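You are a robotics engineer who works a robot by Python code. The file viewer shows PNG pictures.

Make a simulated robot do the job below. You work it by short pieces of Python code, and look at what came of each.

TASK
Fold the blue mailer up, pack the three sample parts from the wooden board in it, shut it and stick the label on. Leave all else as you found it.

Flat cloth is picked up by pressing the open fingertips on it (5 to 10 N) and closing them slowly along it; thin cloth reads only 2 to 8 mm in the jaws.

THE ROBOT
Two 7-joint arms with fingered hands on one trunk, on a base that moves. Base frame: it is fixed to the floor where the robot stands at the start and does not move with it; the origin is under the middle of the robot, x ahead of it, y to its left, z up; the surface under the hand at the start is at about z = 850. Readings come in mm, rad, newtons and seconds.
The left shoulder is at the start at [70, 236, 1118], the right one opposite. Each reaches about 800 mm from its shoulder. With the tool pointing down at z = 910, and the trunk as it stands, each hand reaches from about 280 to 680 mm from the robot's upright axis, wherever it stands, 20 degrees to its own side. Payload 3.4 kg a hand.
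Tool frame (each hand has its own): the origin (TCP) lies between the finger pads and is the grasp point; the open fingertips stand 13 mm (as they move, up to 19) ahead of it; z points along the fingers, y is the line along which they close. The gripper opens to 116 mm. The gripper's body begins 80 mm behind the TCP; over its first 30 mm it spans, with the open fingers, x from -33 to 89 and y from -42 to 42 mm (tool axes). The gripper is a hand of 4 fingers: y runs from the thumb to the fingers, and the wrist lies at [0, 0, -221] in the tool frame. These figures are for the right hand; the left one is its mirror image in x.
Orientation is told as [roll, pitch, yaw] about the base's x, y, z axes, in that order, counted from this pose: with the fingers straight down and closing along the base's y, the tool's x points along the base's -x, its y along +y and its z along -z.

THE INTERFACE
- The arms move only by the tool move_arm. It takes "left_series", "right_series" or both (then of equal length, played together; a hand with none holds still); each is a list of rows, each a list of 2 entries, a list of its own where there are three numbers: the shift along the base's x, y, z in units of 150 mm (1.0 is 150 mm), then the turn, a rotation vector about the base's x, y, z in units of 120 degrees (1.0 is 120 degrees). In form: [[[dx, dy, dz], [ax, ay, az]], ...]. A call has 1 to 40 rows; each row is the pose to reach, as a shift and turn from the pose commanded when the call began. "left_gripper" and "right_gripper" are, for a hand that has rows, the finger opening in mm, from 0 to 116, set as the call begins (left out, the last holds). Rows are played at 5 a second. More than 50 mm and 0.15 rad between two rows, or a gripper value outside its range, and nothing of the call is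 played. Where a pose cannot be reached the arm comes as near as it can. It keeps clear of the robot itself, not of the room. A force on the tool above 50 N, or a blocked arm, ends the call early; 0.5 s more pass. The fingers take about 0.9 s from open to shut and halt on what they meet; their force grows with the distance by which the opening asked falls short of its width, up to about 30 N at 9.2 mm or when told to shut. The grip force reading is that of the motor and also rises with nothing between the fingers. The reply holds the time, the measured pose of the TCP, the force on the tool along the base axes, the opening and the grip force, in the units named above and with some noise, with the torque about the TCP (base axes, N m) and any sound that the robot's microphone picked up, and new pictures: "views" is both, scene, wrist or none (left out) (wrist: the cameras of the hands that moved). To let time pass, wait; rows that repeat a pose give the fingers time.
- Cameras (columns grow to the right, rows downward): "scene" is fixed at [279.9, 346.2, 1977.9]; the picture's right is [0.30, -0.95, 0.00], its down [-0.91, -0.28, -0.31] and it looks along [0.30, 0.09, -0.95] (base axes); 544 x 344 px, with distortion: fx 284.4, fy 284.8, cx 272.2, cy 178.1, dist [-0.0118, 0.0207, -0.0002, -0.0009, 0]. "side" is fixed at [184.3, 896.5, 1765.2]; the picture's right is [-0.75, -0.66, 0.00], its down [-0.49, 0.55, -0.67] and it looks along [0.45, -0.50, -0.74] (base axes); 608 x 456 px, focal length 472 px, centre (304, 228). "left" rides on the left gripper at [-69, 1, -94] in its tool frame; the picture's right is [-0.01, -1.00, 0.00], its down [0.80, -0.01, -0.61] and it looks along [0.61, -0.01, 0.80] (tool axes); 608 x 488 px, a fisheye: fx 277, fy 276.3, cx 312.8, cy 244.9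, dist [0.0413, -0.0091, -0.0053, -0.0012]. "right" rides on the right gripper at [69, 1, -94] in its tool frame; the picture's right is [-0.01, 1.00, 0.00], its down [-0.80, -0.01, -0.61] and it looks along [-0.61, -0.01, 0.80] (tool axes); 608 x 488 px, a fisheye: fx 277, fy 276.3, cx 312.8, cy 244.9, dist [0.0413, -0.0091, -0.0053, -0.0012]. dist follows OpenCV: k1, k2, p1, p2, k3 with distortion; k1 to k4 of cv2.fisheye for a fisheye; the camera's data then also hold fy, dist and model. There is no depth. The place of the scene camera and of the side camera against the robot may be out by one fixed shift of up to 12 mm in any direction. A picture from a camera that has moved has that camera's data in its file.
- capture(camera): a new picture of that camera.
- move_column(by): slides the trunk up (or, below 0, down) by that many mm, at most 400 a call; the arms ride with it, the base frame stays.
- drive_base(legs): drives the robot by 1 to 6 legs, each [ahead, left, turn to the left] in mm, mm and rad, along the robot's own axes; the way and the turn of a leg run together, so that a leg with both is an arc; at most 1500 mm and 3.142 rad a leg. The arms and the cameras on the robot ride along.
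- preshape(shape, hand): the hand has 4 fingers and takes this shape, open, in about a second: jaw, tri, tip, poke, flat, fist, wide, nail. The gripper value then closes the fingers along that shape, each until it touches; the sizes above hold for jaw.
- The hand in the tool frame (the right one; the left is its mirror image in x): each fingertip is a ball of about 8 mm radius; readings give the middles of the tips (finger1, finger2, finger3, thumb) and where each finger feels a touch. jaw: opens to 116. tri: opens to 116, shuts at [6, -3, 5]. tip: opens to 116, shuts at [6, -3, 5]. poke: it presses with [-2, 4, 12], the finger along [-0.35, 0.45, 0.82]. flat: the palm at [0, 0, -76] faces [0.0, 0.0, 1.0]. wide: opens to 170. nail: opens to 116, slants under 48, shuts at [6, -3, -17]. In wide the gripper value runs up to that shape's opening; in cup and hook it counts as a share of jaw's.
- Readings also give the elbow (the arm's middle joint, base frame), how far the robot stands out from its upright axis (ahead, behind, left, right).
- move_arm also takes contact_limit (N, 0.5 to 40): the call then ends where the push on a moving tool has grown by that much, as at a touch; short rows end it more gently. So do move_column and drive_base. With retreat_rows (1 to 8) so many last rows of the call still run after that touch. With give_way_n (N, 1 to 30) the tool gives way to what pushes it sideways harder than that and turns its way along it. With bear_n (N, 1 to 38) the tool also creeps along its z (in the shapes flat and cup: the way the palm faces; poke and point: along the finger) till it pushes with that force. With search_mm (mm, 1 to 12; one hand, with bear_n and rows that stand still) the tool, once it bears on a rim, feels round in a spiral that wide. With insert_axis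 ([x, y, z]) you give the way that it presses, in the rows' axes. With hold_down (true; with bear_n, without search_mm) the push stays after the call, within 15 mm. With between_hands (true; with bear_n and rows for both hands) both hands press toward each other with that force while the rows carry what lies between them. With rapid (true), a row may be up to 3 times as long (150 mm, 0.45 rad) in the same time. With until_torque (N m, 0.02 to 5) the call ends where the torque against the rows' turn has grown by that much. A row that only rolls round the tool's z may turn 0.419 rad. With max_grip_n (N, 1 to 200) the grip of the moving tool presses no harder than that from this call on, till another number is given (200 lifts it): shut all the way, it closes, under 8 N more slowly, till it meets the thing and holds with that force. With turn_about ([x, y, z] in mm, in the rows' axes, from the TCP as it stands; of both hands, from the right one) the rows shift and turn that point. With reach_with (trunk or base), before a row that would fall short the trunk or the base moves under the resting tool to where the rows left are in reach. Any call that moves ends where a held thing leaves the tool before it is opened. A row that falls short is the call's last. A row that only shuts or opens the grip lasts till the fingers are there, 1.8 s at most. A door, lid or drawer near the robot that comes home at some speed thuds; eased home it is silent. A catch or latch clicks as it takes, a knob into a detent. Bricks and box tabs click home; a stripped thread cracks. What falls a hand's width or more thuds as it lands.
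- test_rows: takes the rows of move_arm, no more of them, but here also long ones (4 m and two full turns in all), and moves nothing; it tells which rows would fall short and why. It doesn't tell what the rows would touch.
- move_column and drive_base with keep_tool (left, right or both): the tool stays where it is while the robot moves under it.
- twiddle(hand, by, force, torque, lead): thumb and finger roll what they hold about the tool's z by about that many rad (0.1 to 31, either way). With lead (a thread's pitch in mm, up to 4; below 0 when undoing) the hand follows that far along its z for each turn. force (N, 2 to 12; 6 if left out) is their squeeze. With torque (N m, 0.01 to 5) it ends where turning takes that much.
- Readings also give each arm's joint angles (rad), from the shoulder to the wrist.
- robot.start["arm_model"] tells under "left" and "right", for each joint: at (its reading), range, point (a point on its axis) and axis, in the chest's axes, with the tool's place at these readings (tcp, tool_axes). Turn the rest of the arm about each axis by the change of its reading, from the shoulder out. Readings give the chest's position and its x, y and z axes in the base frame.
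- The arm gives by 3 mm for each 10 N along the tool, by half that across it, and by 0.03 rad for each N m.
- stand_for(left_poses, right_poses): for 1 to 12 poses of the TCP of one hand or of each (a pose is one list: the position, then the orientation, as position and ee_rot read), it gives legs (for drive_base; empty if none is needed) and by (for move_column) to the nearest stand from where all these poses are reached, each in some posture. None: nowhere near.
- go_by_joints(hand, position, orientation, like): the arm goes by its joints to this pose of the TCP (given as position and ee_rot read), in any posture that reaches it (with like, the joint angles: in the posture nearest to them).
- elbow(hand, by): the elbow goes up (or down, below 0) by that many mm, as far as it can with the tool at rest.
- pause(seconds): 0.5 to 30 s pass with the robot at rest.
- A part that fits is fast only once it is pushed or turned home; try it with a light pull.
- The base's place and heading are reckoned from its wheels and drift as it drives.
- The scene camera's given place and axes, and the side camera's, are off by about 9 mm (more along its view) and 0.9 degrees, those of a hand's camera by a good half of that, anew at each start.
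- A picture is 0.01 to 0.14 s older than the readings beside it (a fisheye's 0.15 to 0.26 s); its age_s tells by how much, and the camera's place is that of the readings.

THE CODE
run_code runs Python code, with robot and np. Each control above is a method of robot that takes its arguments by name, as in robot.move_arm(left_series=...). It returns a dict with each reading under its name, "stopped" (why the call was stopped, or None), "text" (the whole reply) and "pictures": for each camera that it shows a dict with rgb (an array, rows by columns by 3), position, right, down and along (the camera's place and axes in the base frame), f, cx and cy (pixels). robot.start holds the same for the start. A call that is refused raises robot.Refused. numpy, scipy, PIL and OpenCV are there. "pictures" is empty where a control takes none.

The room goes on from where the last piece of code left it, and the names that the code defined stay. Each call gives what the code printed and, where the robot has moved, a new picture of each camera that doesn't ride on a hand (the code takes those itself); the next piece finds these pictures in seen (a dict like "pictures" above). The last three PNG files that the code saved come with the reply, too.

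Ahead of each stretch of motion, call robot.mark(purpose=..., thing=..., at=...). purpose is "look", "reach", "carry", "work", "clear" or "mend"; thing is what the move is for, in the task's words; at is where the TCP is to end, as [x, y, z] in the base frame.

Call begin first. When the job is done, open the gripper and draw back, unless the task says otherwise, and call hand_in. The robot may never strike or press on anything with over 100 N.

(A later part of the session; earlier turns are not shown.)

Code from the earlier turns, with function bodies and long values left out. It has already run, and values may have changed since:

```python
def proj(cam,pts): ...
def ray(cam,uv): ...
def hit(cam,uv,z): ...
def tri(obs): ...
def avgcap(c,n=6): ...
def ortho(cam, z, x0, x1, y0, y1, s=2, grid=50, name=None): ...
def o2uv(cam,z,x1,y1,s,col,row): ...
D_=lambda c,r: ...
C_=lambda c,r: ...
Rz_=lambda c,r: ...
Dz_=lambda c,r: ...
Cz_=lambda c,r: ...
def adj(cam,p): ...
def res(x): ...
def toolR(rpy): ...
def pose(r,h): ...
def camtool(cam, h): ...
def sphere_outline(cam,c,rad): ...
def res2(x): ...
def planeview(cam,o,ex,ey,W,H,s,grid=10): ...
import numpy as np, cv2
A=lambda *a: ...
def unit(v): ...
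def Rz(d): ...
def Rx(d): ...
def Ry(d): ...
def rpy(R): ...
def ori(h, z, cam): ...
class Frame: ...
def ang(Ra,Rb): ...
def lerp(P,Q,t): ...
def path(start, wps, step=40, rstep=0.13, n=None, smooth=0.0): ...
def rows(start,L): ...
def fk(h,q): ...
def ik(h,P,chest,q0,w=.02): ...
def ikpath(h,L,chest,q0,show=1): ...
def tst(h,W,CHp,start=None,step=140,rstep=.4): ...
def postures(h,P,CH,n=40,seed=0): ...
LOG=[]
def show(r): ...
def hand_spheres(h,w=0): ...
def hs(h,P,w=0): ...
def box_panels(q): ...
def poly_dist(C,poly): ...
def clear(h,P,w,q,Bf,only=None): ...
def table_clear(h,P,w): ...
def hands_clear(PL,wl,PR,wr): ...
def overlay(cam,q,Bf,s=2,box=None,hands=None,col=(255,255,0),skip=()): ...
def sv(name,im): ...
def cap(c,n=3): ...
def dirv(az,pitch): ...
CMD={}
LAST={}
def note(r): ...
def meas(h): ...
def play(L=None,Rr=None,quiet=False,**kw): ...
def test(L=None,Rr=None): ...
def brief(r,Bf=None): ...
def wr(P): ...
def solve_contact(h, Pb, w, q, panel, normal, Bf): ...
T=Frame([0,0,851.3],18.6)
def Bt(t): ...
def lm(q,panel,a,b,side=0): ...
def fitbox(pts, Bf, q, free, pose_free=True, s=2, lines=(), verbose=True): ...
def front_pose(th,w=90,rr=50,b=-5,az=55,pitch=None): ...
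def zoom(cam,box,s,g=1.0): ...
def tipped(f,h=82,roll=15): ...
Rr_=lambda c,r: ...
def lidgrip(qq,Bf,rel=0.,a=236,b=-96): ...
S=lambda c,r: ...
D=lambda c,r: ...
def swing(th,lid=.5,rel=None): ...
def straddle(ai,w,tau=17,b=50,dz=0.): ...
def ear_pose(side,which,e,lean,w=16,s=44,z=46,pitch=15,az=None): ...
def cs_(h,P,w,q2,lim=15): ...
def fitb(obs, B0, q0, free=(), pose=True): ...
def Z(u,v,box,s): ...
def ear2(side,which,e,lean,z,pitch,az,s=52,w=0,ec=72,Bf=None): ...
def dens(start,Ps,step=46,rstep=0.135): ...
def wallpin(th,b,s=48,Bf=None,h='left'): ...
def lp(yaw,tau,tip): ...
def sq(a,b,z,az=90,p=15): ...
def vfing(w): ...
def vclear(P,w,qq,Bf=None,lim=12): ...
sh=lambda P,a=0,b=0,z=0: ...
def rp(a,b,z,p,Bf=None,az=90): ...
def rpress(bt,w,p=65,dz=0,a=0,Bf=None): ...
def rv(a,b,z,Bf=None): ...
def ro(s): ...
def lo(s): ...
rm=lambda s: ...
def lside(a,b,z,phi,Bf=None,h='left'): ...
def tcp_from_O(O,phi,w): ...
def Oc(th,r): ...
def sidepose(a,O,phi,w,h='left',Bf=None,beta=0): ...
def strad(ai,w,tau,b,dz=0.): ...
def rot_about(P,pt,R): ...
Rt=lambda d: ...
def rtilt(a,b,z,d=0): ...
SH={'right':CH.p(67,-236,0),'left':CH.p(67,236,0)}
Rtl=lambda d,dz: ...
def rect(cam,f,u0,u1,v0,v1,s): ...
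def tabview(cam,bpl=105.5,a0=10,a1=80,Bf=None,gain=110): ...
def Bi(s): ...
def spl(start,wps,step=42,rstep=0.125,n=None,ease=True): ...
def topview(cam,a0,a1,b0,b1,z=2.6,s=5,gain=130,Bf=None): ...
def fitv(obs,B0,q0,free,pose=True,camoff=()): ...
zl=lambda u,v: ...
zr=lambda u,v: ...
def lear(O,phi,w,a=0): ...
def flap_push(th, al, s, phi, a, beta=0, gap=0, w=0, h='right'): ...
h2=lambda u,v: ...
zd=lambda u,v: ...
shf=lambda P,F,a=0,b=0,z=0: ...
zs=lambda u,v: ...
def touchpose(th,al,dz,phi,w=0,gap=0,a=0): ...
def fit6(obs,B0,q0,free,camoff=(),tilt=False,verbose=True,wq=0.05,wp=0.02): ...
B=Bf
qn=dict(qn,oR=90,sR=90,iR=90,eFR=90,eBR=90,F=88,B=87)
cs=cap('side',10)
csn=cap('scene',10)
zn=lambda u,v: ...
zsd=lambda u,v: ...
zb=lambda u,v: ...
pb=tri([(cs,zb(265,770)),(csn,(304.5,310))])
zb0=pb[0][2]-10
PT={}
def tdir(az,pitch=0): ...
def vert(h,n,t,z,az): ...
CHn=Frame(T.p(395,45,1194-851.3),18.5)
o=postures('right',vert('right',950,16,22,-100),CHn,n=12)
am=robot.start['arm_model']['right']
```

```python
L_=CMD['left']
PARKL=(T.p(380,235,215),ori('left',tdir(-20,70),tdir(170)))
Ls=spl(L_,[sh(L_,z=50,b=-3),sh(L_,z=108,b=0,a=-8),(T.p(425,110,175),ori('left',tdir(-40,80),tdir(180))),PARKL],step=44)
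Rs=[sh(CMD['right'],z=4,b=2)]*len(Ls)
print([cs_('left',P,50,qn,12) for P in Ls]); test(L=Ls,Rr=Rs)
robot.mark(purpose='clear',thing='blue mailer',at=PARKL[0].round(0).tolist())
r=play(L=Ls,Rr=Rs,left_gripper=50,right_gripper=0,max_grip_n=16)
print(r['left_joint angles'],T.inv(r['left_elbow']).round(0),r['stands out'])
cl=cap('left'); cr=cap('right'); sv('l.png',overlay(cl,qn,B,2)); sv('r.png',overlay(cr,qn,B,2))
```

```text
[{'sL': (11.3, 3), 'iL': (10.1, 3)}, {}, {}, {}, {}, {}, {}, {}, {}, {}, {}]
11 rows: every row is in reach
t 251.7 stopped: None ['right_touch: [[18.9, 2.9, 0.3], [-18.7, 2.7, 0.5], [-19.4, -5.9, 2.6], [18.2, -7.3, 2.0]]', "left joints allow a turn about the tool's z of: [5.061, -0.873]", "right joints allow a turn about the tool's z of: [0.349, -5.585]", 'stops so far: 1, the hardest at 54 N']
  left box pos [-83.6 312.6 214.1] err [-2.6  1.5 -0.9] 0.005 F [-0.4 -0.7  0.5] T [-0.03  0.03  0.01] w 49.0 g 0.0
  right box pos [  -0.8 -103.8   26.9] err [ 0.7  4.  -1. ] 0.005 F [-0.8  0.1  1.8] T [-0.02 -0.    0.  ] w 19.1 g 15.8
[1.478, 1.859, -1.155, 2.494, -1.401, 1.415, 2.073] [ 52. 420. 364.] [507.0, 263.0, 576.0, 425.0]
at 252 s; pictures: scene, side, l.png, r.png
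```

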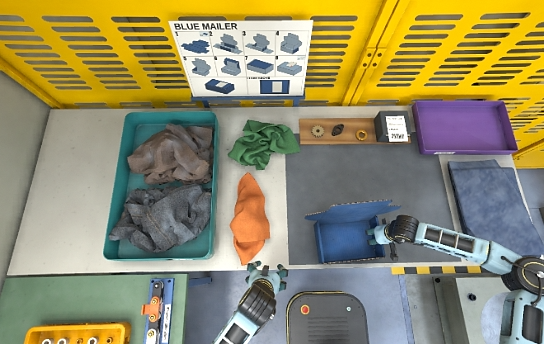

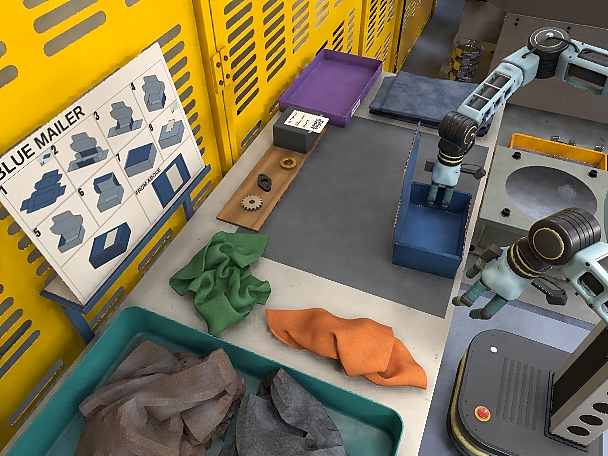

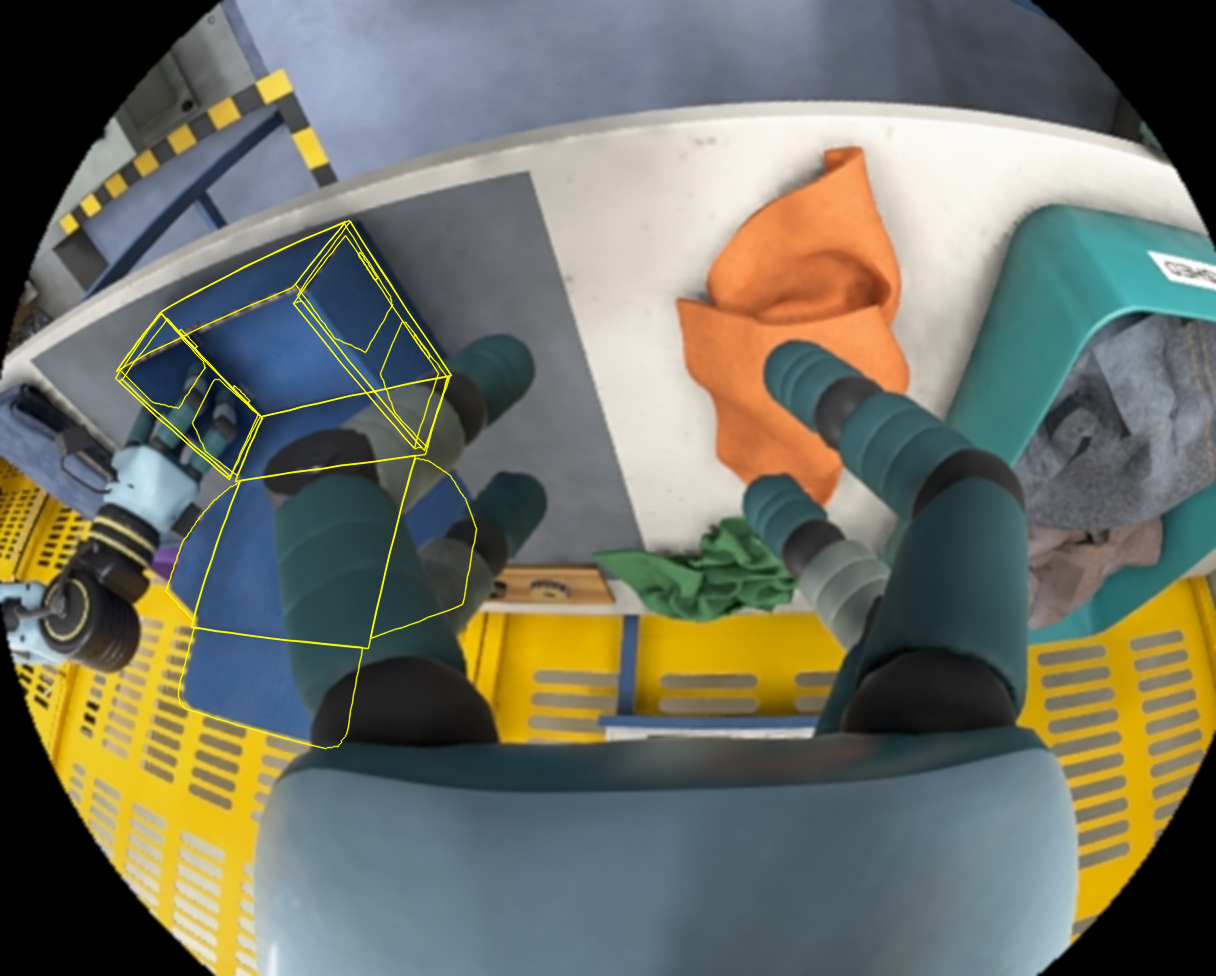

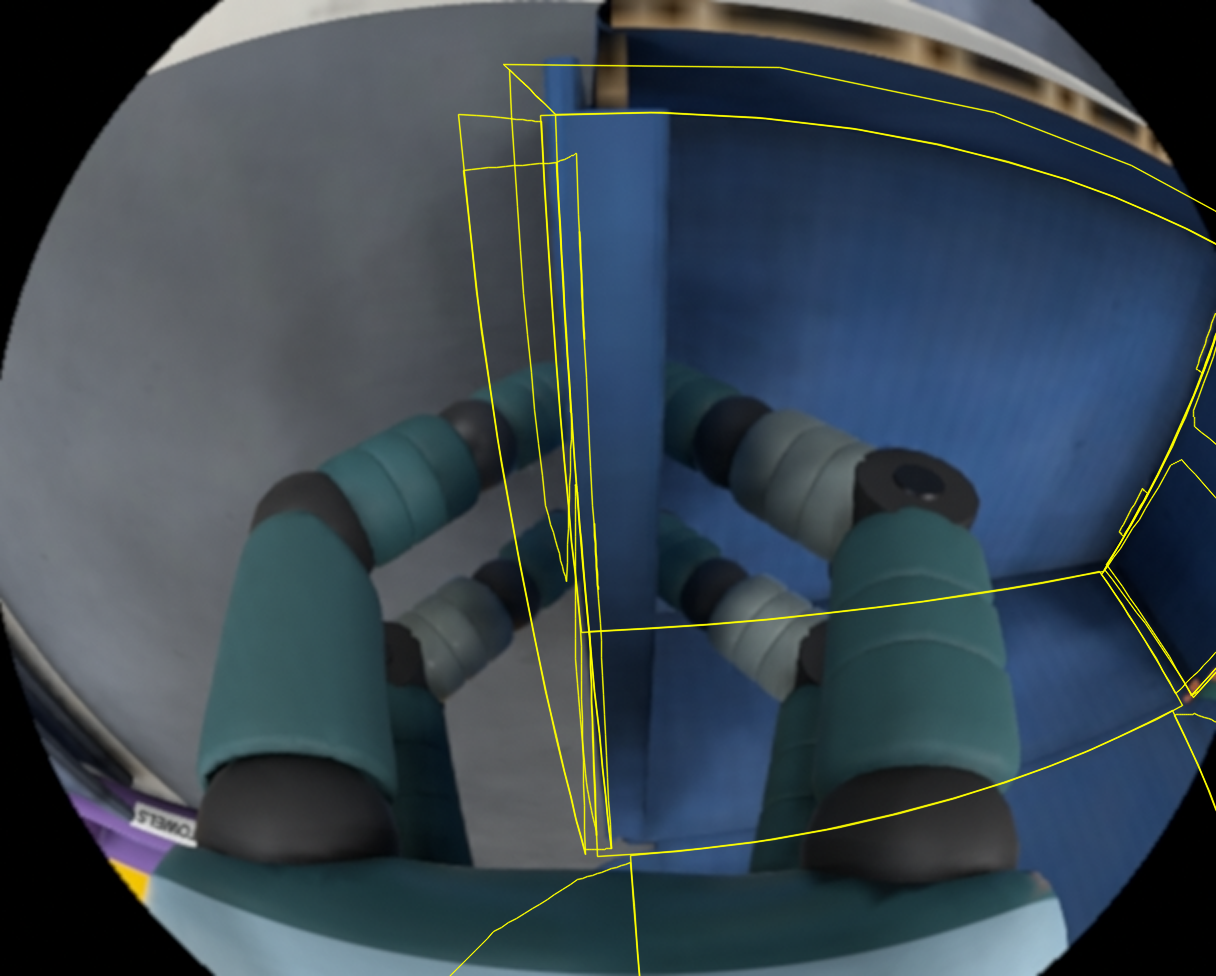

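```python
for uv in [(187,278),(185,340),(210,281)]: print(T.inv(hit(csn,uv,851)).round(0),T.inv(hit(csn,uv,0)).round(0))
Bh=Frame(B.p(-3,6,0),B.deg); rel=np.array(Bh.o)-meas('right')[0]
d=T.p(645,88,0)-Bh.o; hd=LAST['robot x, y, heading'][2]
leg=[float(d[0]*np.cos(hd)+d[1]*np.sin(hd)),float(-d[0]*np.sin(hd)+d[1]*np.cos(hd)),0.0]; print(leg)
robot.mark(purpose='carry',thing='blue mailer',at=(CMD['right'][0]+d).round(0).tolist())
def drive(legs,**kw):
    global LAST
    p0=np.array(LAST['robot x, y, heading']); r=robot.drive_base(legs=legs,**kw); LOG.append(r); LAST=r
    p1=np.array(r['robot x, y, heading']); Rd=Rz(np.degrees(p1[2]-p0[2]))
    for h in CMD:
        if r['stopped'] or kw.get('keep_tool') in (h,'both'): CMD[h]=pose(r,h)
        else: CMD[h]=(Rd@(CMD[h][0]-A(p0[0],p0[1],0))+A(p1[0],p1[1],0),Rd@CMD[h][1])
    print('robot',T.inv([p1[0],p1[1],0]).round(0)[:2],round(np.degrees(p1[2])-18.6,1)); brief(r); return r
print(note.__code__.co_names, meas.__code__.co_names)
r=drive([leg])
B=Frame(meas('right')[0]+rel,B.deg); B.o[2]=851.3; print(T.inv(B.o))
cl=cap('left'); cr=cap('right'); cs=cap('side'); sv('l.png',overlay(cl,qn,B,2)); sv('s.png',overlay(cs,qn,B,4,box=(250,110,480,360)))
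```

```text
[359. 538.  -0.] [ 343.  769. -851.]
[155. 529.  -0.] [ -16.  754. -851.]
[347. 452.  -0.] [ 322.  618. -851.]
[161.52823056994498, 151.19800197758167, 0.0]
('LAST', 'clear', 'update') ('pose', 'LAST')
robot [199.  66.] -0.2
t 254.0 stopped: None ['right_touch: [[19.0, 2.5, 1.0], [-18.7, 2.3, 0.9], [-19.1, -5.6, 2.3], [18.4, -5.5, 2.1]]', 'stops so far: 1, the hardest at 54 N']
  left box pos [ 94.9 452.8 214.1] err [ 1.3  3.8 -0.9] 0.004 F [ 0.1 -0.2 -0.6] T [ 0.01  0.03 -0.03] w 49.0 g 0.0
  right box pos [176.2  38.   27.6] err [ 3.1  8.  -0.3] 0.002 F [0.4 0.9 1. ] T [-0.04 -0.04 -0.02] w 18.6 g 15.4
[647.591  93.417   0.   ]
at 254 s; pictures: scene, side, l.png, s.png
```

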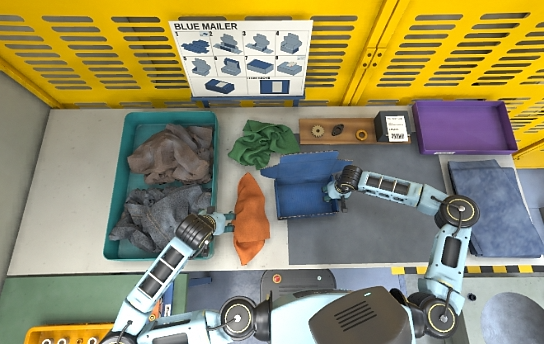

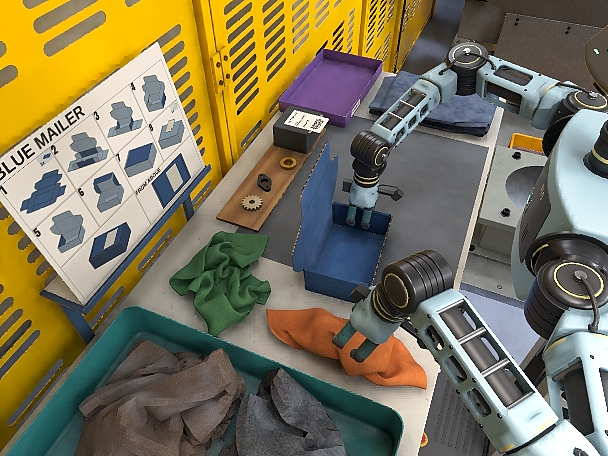

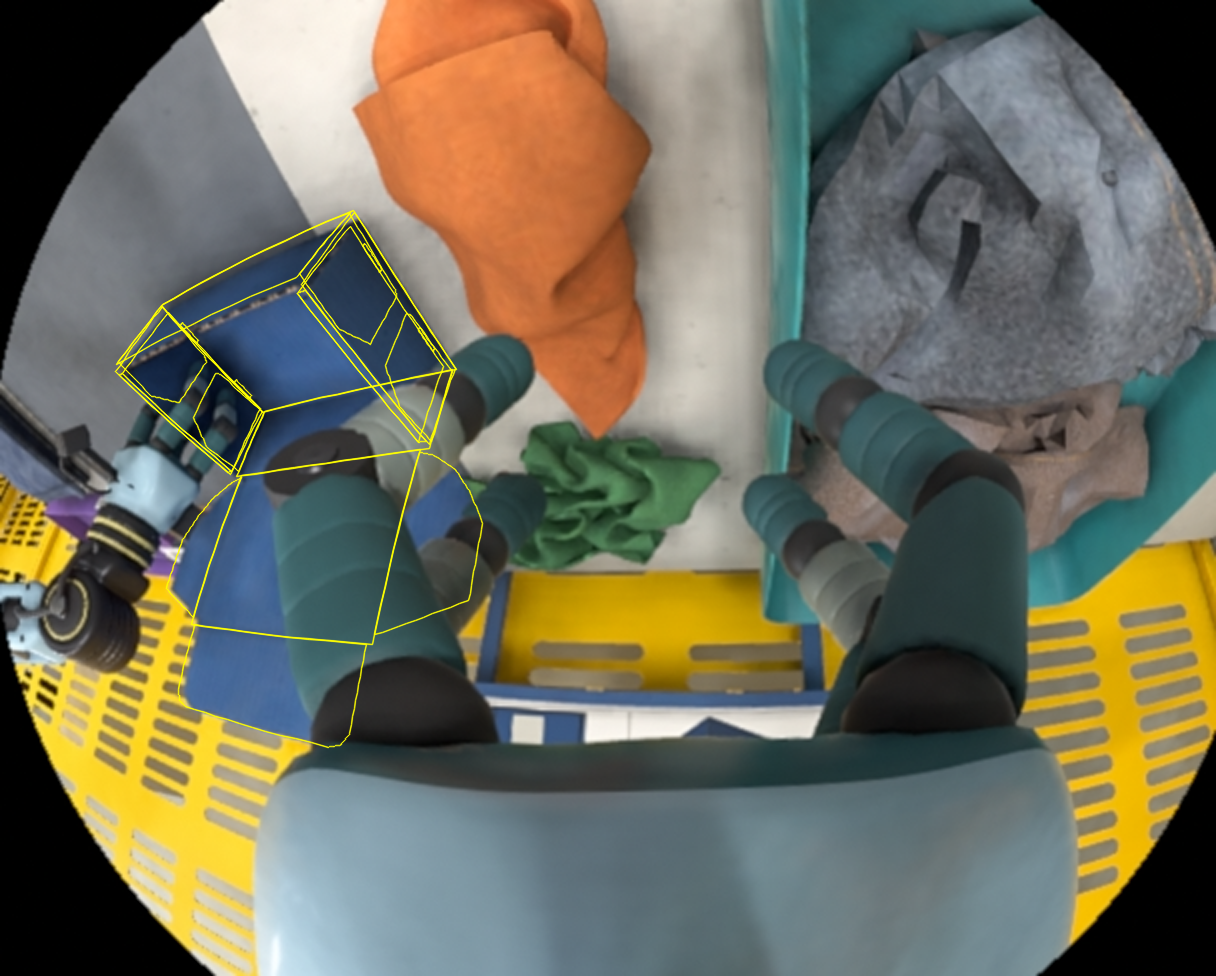

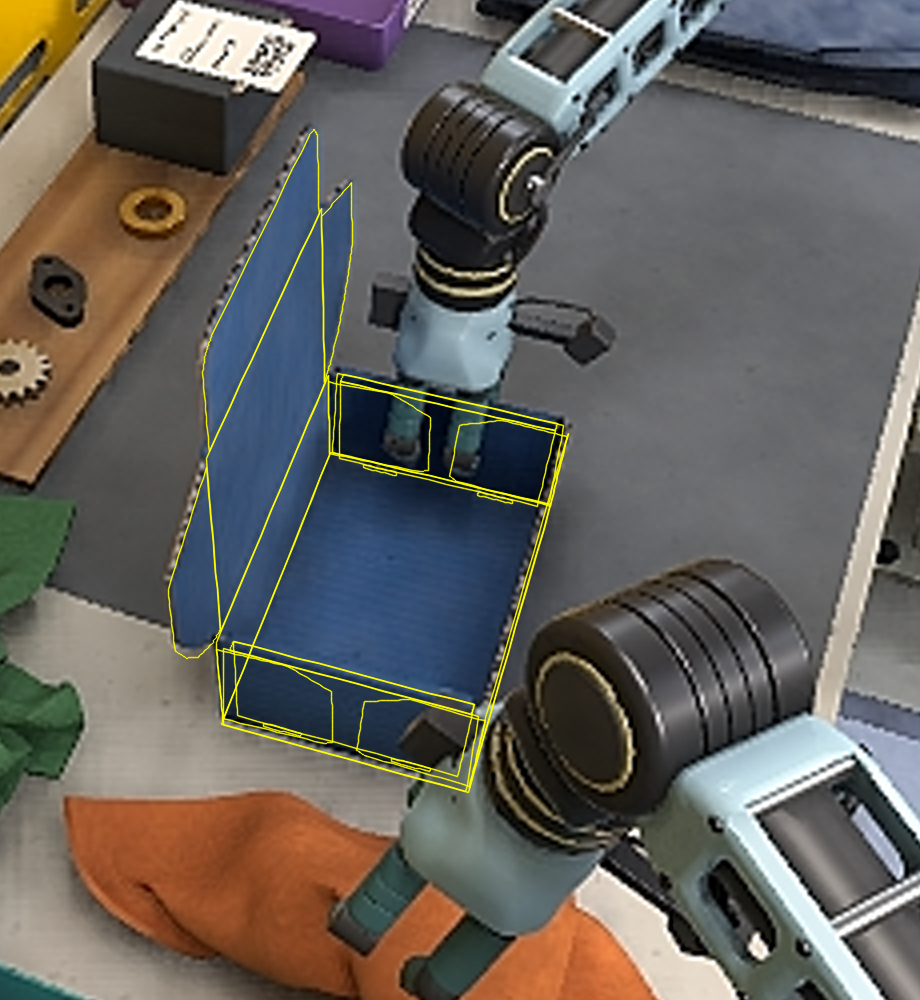

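```python
csn=cap('scene')
for z in (1200,1300): print(T.inv(hit(csn,(350,292),z)).round(0))
o,dv=ray(cs,(515,258)) if isinstance(ray(cs,(515,258)),tuple) else (cs['position'],ray(cs,(515,258)))
o=np.array(o); dv=np.array(dv).ravel()
for z in (950,1000,1050,1100): print(T.inv(o+dv*(z-o[2])/dv[2]).round(0))
B=Frame(B.p(3,-3,0),B.deg)
CMD['right']=(meas('right')[0],CMD['right'][1]); R_=CMD['right']
PRE=vert('right',695,-168,150,-100)
Rs=[sh(R_,z=1),sh(R_,z=4)]+spl(sh(R_,z=4),[sh(R_,z=50),sh(R_,z=88,b=-14,a=-4),vert('right',655,-115,140,-140),PRE],step=40)
print([cs_('right',P,64,qn,20) for P in Rs]); test(Rr=Rs)
```

```text
[323.  29. 349.]
[330.  56. 449.]
[295.  15.  99.]
[305.  63. 149.]
[316. 111. 199.]
[326. 159. 249.]
[{'base': (15.8, 7)}, {'base': (18.8, 7)}, {}, {}, {}, {}, {}, {}, {}, {}, {}, {}, {}, {}, {}, {}]
16 rows: every row is in reach
at 254 s; pictures: scene, side
```

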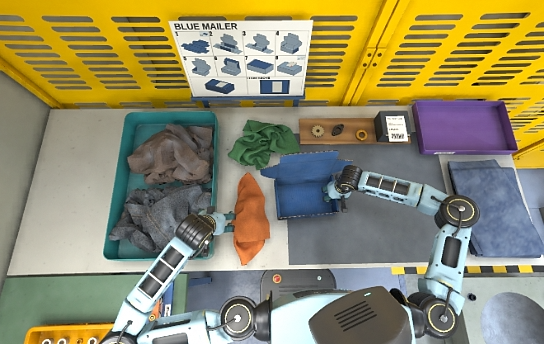

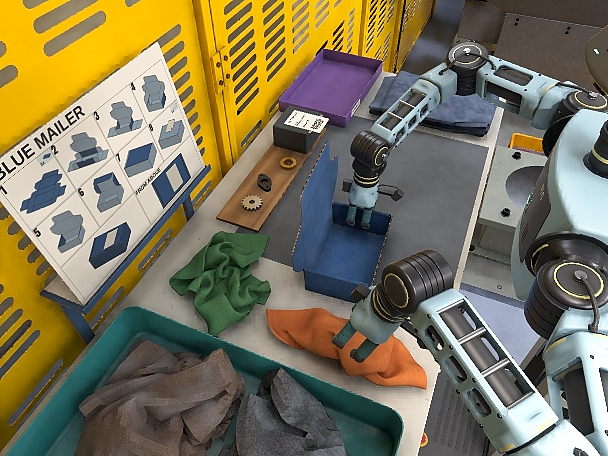

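```python
im=zoom(cs,(460,200,608,456),4,0.6).copy()
def dl(im,pts,box,s,col):
    uv=(np.array(proj(cs,np.array(pts)))-np.array(box[:2]))*s
    cv2.polylines(im,[uv.astype(np.int32)],False,col,1)
for nn,col in ((131,(255,255,0)),(199,(255,0,0))):
    dl(im,[T.p(nn,t,0) for t in (-50,20,100,180)],(460,200),4,col)
    dl(im,[T.p(nn,165,z) for z in (-400,-200,0,100,200)],(460,200),4,col)
sv('z1.png',im)
```

```text
at 254 s; pictures: z1.png
```

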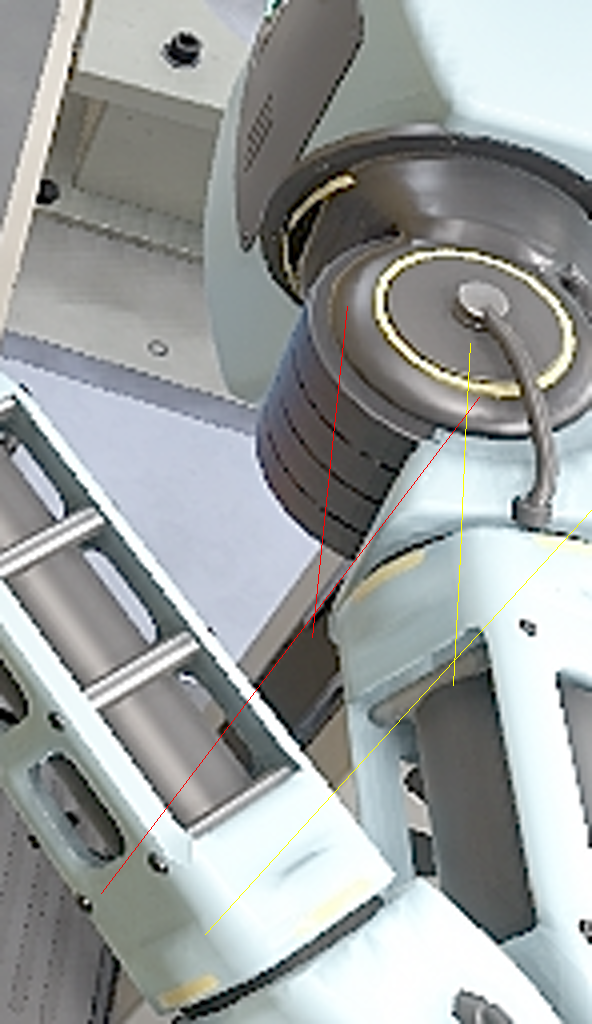

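```python
CHn=Frame(T.p(388,18,1196-851.3),18.4)
for nm,P in (('gear',vert('right',950,16,22,-100)),('flange',vert('right',956,-73,22,-46)),('flange2',vert('right',956,-73,22,134)),('ring',vert('right',930,-172,22,-100)),('box',vert('right',650,140,22,-85)),('box2',vert('right',650,30,22,-85)),('box3',vert('right',650,85,22,-135))):
    o=postures('right',P,CHn,n=14); o=[x for x in o if x[1][5]>0]
    print(nm,[(round(x[0],2),x[1][[3,4,6]].round(1).tolist(),(x[2]+A(388,18,345)).round(0).tolist()) for x in o[-1:]+o[:1]])
robot.mark(purpose='reach',thing='brass ring (sample part)',at=T.p(930,-172,22).round(0).tolist())
r=play(Rr=Rs,right_gripper=64,max_grip_n=20)
print(r['right_joint angles'],T.inv(r['right_elbow']).round(0))
cr=cap('right'); sv('r.png',overlay(cr,qn,B,2))
```

```text
gear [(np.float64(0.33), [0.7, -1.4, 1.0], [725.0, -174.0, 318.0]), (np.float64(0.24), [0.7, -2.5, 0.8], [700.0, -156.0, 236.0])]
flange [(np.float64(0.62), [1.0, -1.4, -0.0], [728.0, -252.0, 333.0]), (np.float64(0.02), [1.0, 2.8, -0.6], [661.0, -124.0, 190.0])]
flange2 [(np.float64(0.02), [1.0, -0.7, 3.0], [726.0, -209.0, 389.0]), (np.float64(0.02), [1.0, 2.8, 2.5], [661.0, -124.0, 190.0])]
ring [(np.float64(0.68), [1.3, -1.5, 0.9], [699.0, -346.0, 334.0]), (np.float64(0.02), [1.3, 2.8, 0.1], [640.0, -157.0, 152.0])]
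box [(np.float64(0.02), [1.7, -1.2, 1.7], [684.0, -95.0, 433.0]), (np.float64(0.02), [1.7, -2.5, 1.5], [625.0, -145.0, 142.0])]
box2 [(np.float64(0.11), [2.1, -1.0, 1.7], [653.0, -121.0, 508.0]), (np.float64(0.02), [2.1, -2.3, 1.5], [634.0, -255.0, 139.0])]
box3 [(np.float64(0.27), [1.9, -1.6, 2.7], [727.0, -185.0, 361.0]), (np.float64(0.27), [1.9, -1.6, 2.7], [727.0, -185.0, 361.0])]
t 258.4 stopped: None ["right joints allow a turn about the tool's z of: [2.094, -3.84]", 'stops so far: 1, the hardest at 54 N']
  left box pos [-81.9 307.4 214.2] err [ 1.5  3.2 -0.8] 0.006 F [0.6 0.2 0.2] T [-0.01  0.    0.  ] w 49.0 g 0.1
  right box pos [  22.9 -264.3  150.7] err [ 0.3 -2.9  0.7] 0.006 F [ 0.1  0.3 -0.1] T [-0.01  0.02 -0.01] w 61.9 g 0.0
[1.782, 0.911, -1.756, 1.705, -1.445, 1.534, 0.96] [ 457. -364.  380.]
at 258 s; pictures: scene, side, r.png
```

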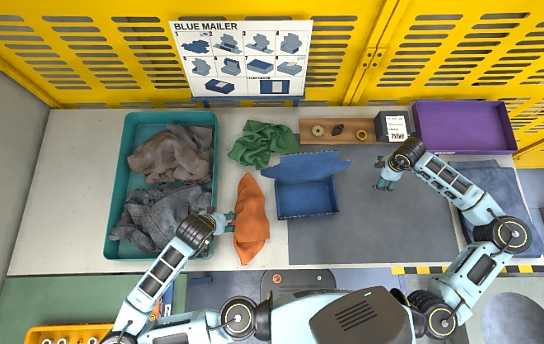

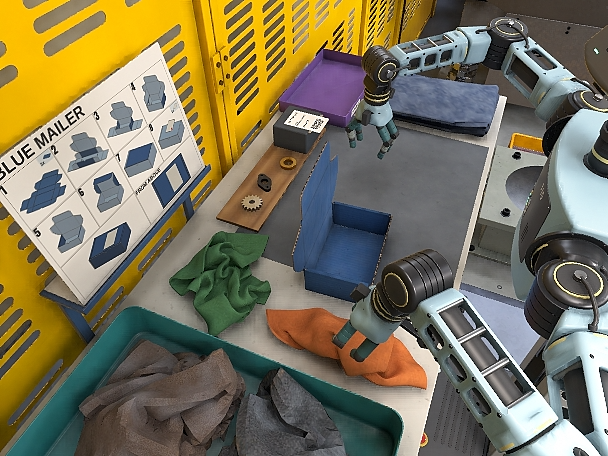

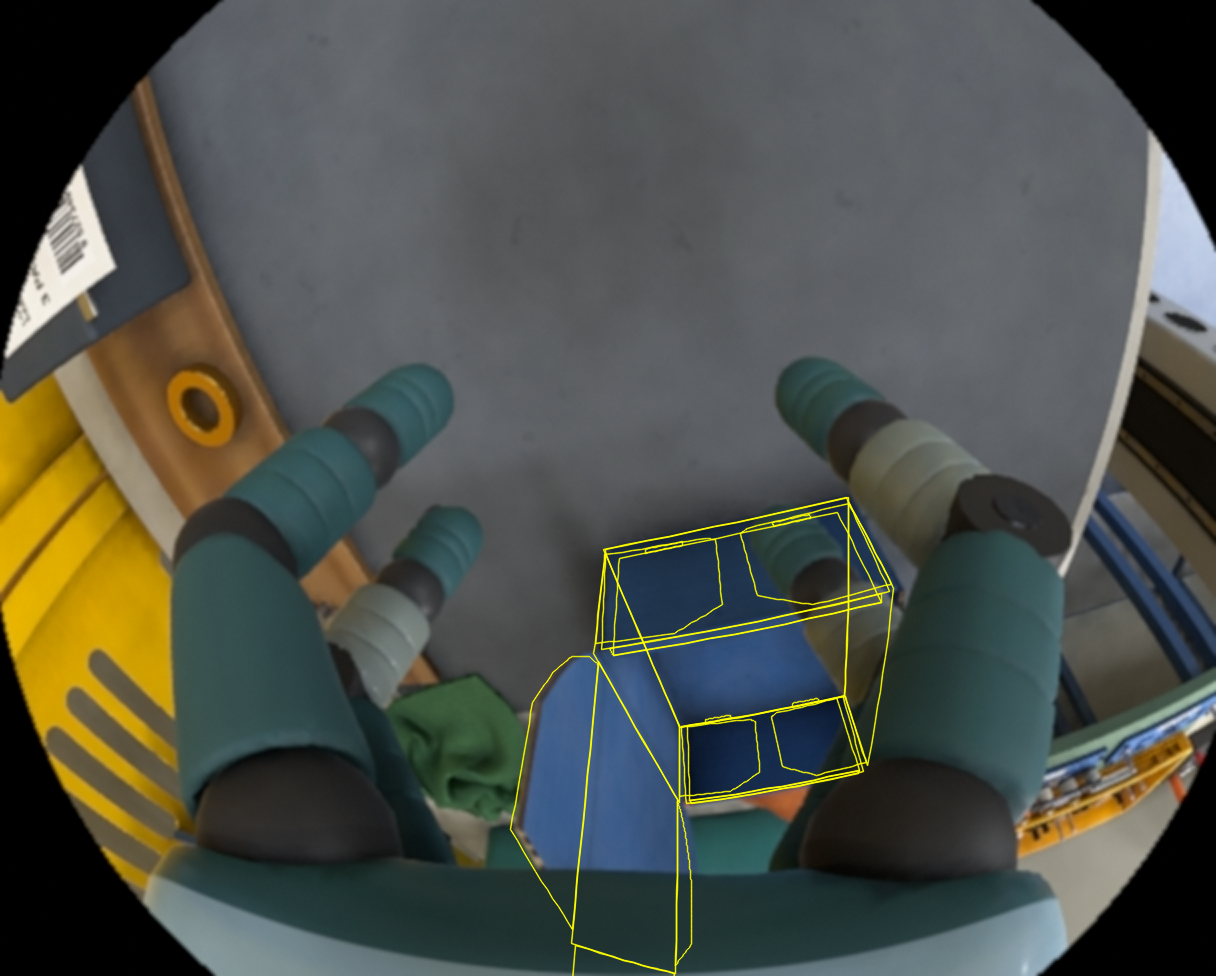

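```python
def legto(n,t,dh=0.0):
    x,y,hd=LAST['robot x, y, heading']; d=T.p(n,t,0)[:2]-np.array([x,y])
    return [float(d[0]*np.cos(hd)+d[1]*np.sin(hd)),float(-d[0]*np.sin(hd)+d[1]*np.cos(hd)),float(dh)]
cr0=cr
r=drive([legto(388,18)])
print(T.inv(meas('right')[0]).round(0), T.inv(CMD['right'][0]).round(0), r['stands out'])
cr=cap('right',5); sv('r.png',overlay(cr,qn,B,2))
```

```text
robot [388.  24.] -0.3
t 260.5 stopped: None ['stops so far: 1, the hardest at 54 N']
  left box pos [101.4 242.  213.1] err [-0.1 -4.4 -1.9] 0.005 F [ 0.5  0.2 -0.4] T [-0.02  0.01  0.01] w 49.0 g 0.1
  right box pos [ 205.  -328.3  150.8] err [-1.4 -8.9  0.8] 0.008 F [-0.8  0.4 -0.3] T [-0.01 -0.02  0.02] w 61.9 g 0.1
[ 882. -220.  151.] [ 883. -211.  150.] [567.0, 263.0, 575.0, 504.0]
at 260 s; pictures: scene, side, r.png
```

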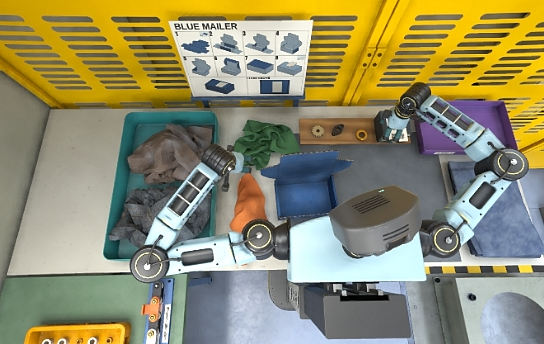

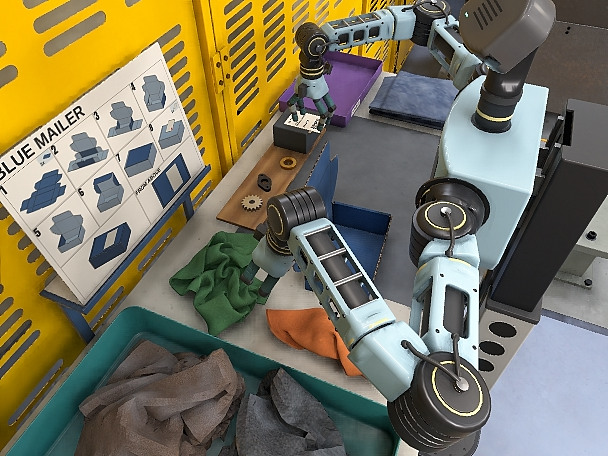

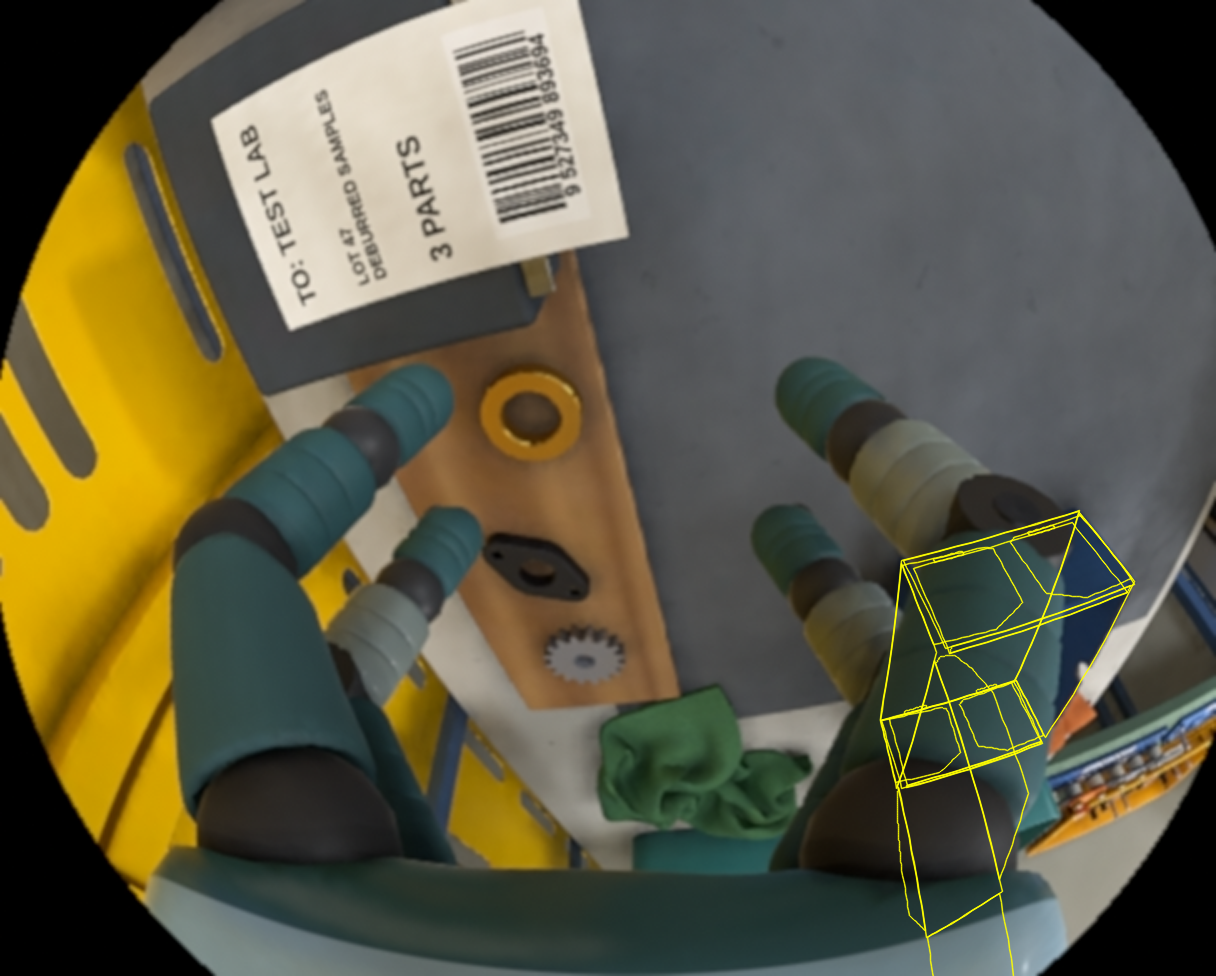

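```python
def tcp_from_cam(h,n=4):
    ps=[]
    for _ in range(n):
        c=robot.capture(camera=h); c=c['pictures'][h] if 'pictures' in c else c
        ps.append(np.array(c['position']))
    return np.mean(ps,0)-CMD[h][1]@A(69 if h=='right' else -69,1,-94)
for h in ('left','right'): print(h,T.inv(tcp_from_cam(h)).round(1),T.inv(meas(h)[0]).round(1),T.inv(CMD[h][0]).round(1))
def tv(cam,n0,n1,t0,t1,z,s=4,gain=230):
    U,V=np.meshgrid(np.arange(t1,t0,-1/s),np.arange(n1,n0,-1/s))
    pts=T.o+np.stack([V.ravel(),U.ravel(),np.full(U.size,z)],1)@T.R.T
    uv=np.array(proj(cam,pts)).reshape(U.shape+(2,)).astype(np.float32)
    im=cv2.remap(cam['rgb'],uv[...,0],uv[...,1],cv2.INTER_CUBIC).copy()
    for n_ in range(int(np.ceil(n0/20))*20,int(n1),20):
        y=int((n1-n_)*s); cv2.line(im,(0,y),(12,y),(255,255,0),1); cv2.putText(im,str(n_),(14,y+4),0,.4,(255,255,0),1)
    for t_ in range(int(np.ceil(t0/20))*20,int(t1),20):
        x=int((t1-t_)*s); cv2.line(im,(x,0),(x,12),(255,255,0),1); cv2.putText(im,str(t_),(x-14,24),0,.4,(255,255,0),1)
    return im
sv('z1.png',tv(cr,880,1020,-240,70,19))
for k,uv in dict(ring=(531,415),gear=(585,660),flN=(575,594),flF=(497,549)).items():
    p=tri([(cr,h2(*uv))]+([(cr0,h2(199,407))] if k=='ring' else [(csn,zn(*{'gear':(587,215),'flN':(682,237),'flF':(737,181)}[k]))])); print(k,T.inv(p[0]).round(1),np.round(p[1],1),T.inv(hit(cr,h2(*uv),851.3+19)).round(1))
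p=tri([(cr,h2(629,237)),(cr0,h2(117,267))]); print('lFL',T.inv(p[0]).round(1),p[1])
for uv in [(629,237),(290,331),(211,120)]: print([T.inv(hit(cr,h2(*uv),851.3+z)).round(1) for z in (82,85)])
```

```text
left [732.4 341.  212.9] [731.8 340.2 213.1] [731.6 344.6 215. ]
right [ 881.6 -220.4  151.1] [ 882.2 -219.6  150.8] [ 882.9 -210.5  150. ]
ring [ 932.8 -168.2   12.9] [0.6 0.6] [ 930.7 -172.1   19. ]
gear [950.3  15.5  19.2] [0.8 0.8] [951.3  16.4  19. ]
flN [936.5 -51.9  17.8] [4.4 4.4] [940.7 -50.7  19. ]
flF [974.3 -95.1  20.1] [0.5 0.5] [974.4 -94.4  19. ]
lFL [ 869.8 -253.9   76.9] [0.028574918487619578, 0.0285749184876029]
[array([ 869.7, -254.9,   82. ]), array([ 869.6, -255.5,   85. ])]
[array([ 983. , -254.3,   82. ]), array([ 980.7, -254.9,   85. ])]
[array([ 982.7, -329.8,   82. ]), array([ 980.5, -328.9,   85. ])]
at 260 s; pictures: z1.png
```

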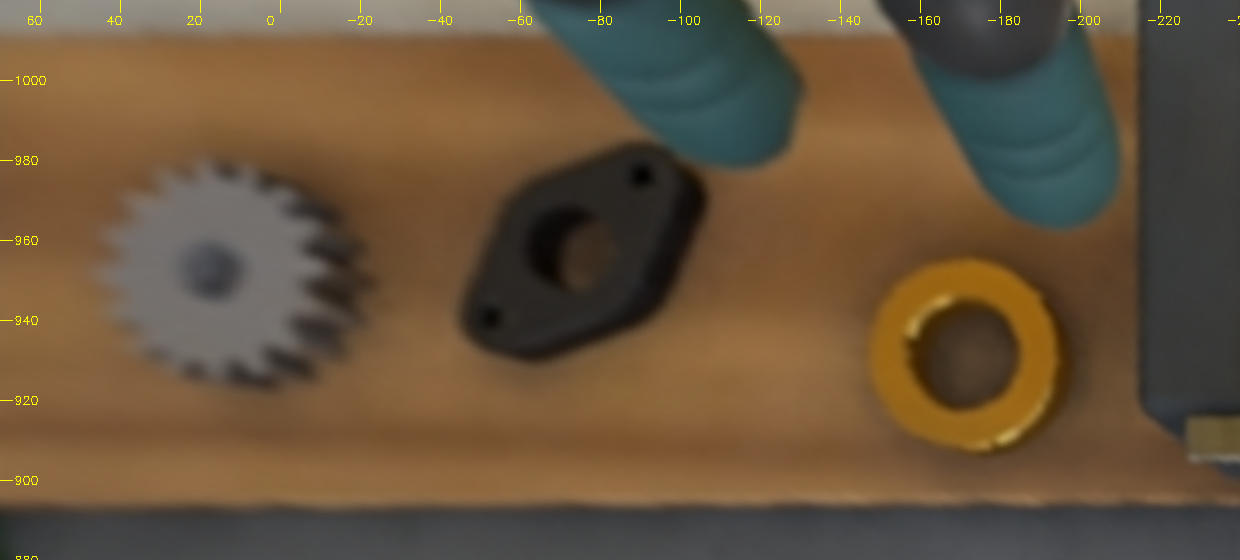

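```python
CMD['right']=(tcp_from_cam('right'),CMD['right'][1]); CMD['left']=(tcp_from_cam('left'),CMD['left'][1])
cr1=cr
G=vert('right',932,-170,22,-95)
Rs=spl(CMD['right'],[vert('right',922,-178,118,-97),vert('right',932,-170,70,-95),G],step=30)
print([T.inv(P[0]).round(0).tolist() for P in Rs]); test(Rr=Rs)
robot.mark(purpose='reach',thing='brass ring (sample part)',at=G[0].round(0).tolist())
r=play(Rr=Rs)
def tb(h='right'):
    print(h,'T',T.inv(meas(h)[0]).round(1),'elbow',T.inv(LAST[h+'_elbow']).round(0),'tips',LAST[h+'_fingertips'])
tb()
cr=cap('right',3); sv('r.png',cv2.resize(cr['rgb'],None,fx=2,fy=2,interpolation=cv2.INTER_CUBIC)); sv('z1.png',tv(cr,870,1000,-240,-40,15))
```

```text
[[892.0, -209.0, 147.0], [910.0, -190.0, 135.0], [923.0, -177.0, 116.0], [930.0, -171.0, 90.0], [932.0, -170.0, 62.0], [932.0, -170.0, 34.0], [932.0, -170.0, 22.0]]
7 rows: every row is in reach
t 262.3 stopped: None ['right_touch: [-, -, [-17.7, -43.6, 13.3], [22.9, -44.4, 12.9]]', "right joints allow a turn about the tool's z of: [2.094, -3.84]", 'stops so far: 1, the hardest at 54 N']
  left box pos [100.1 243.2 213.7] err [-2.   0.6  0.8] 0.006 F [-0.3  0.9  0.3] T [-0.01  0.02  0.02] w 49.0 g 0.1
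  right box pos [ 257.7 -283.2   21.9] err [-1.  -0.2 -0.1] 0.008 F [-0.8 -1.7  4.2] T [-0.08 -0.17 -0.03] w 62.7 g 0.2
right T [ 931.  -170.3   21.9] elbow [ 697. -347.  326.] tips [[19.3, 40.8, 4.3], [-18.9, 39.1, 3.8], [-19.6, -40.2, 4.1], [17.9, -39.4, 4.5]]
at 262 s; pictures: scene, side, r.png, z1.png
```

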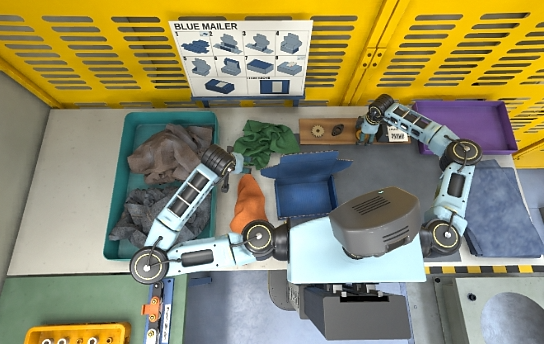

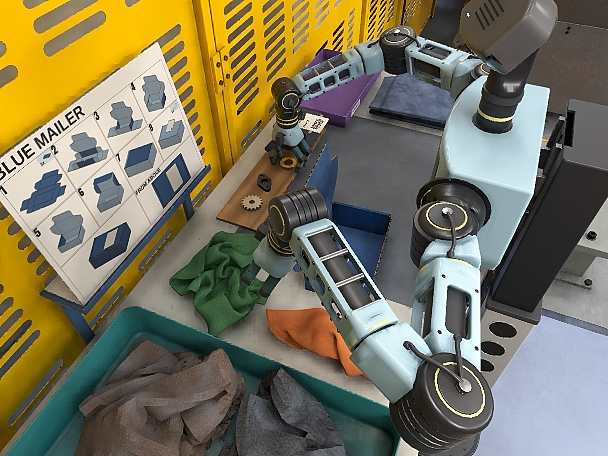

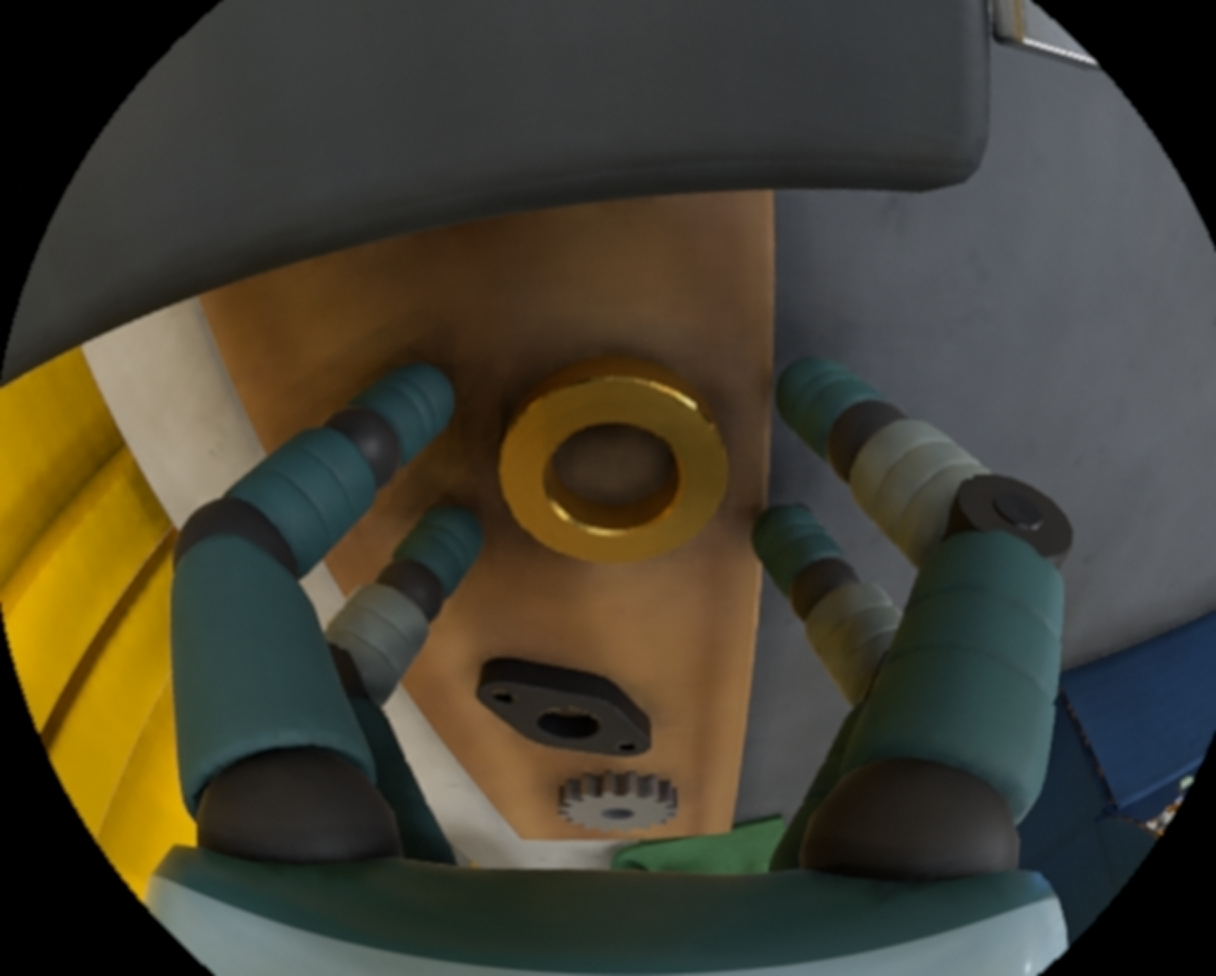

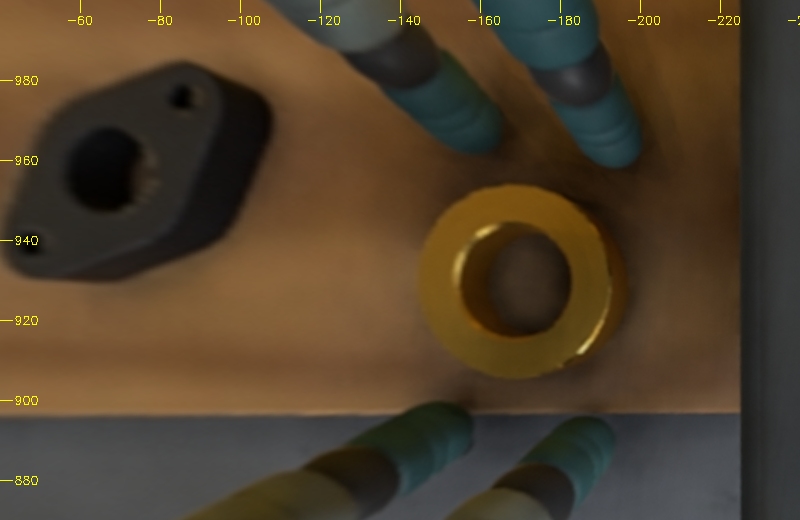

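```python
G=vert('right',931.5,-170,23.5,-95)
robot.mark(purpose='reach',thing='brass ring (sample part)',at=G[0].round(0).tolist())
r=play(Rr=[G]*3,right_gripper=0,max_grip_n=18); tb()
robot.mark(purpose='carry',thing='brass ring (sample part)',at=B.p(0,-62,18).round(0).tolist())
if 25<r['right_width']<50:
    r=play(Rr=[vert('right',931.5,-170,z,-95) for z in (31,45,70)]); tb()
cr=cap('right'); sv('r.png',cv2.resize(cr['rgb'],None,fx=2,fy=2,interpolation=cv2.INTER_CUBIC))
```

```text
t 263.4 stopped: None ['left_mean force: [-0.24, 0.35, -0.24]', 'right_mean force: [0.53, 0.01, 3.16]', 'right_touch: [-, -, [-17.8, -33.6, 12.8], [22.1, -30.8, 12.6]]', "right joints allow a turn about the tool's z of: [2.094, -3.84]", 'stops so far: 1, the hardest at 54 N']
  left box pos [ 98.8 243.3 215.1] err [-3.2  0.7  2.2] 0.003 F [-0.4  0.2  0.4] T [0.03 0.03 0.01] w 49.0 g 0.1
  right box pos [ 259.  -284.    21.8] err [ 0.8 -1.  -1.7] 0.007 F [-0.7 -0.4  2.9] T [-0.01 -0.14  0.03] w 45.5 g 0.1
right T [ 932.4 -170.9   21.8] elbow [ 697. -347.  326.] tips [[19.2, 32.3, 5.2], [-19.1, 35.7, 5.3], [-19.0, -31.5, 3.6], [18.1, -29.0, 4.6]]
t 264.6 stopped: None ["right joints allow a turn about the tool's z of: [2.094, -3.84]", 'stops so far: 1, the hardest at 54 N']
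  left box pos [ 99.  243.3 215.1] err [-3.1  0.6  2.2] 0.003 F [ 0.6 -0.5 -0.5] T [ 0.03 -0.    0.  ] w 49.0 g 0.1
  right box pos [ 256.4 -282.6   69.1] err [-1.7  0.4 -0.9] 0.008 F [-0.1  0.9  0.3] T [ 0.02 -0.01  0.02] w 37.7 g 0.0
right T [ 929.7 -169.7   69.1] elbow [ 690. -356.  346.] tips [[18.7, 31.2, 3.7], [-18.8, 34.4, 5.3], [-19.3, -17.9, 3.9], [17.8, -24.8, 4.9]]
at 265 s; pictures: scene, side, r.png
```

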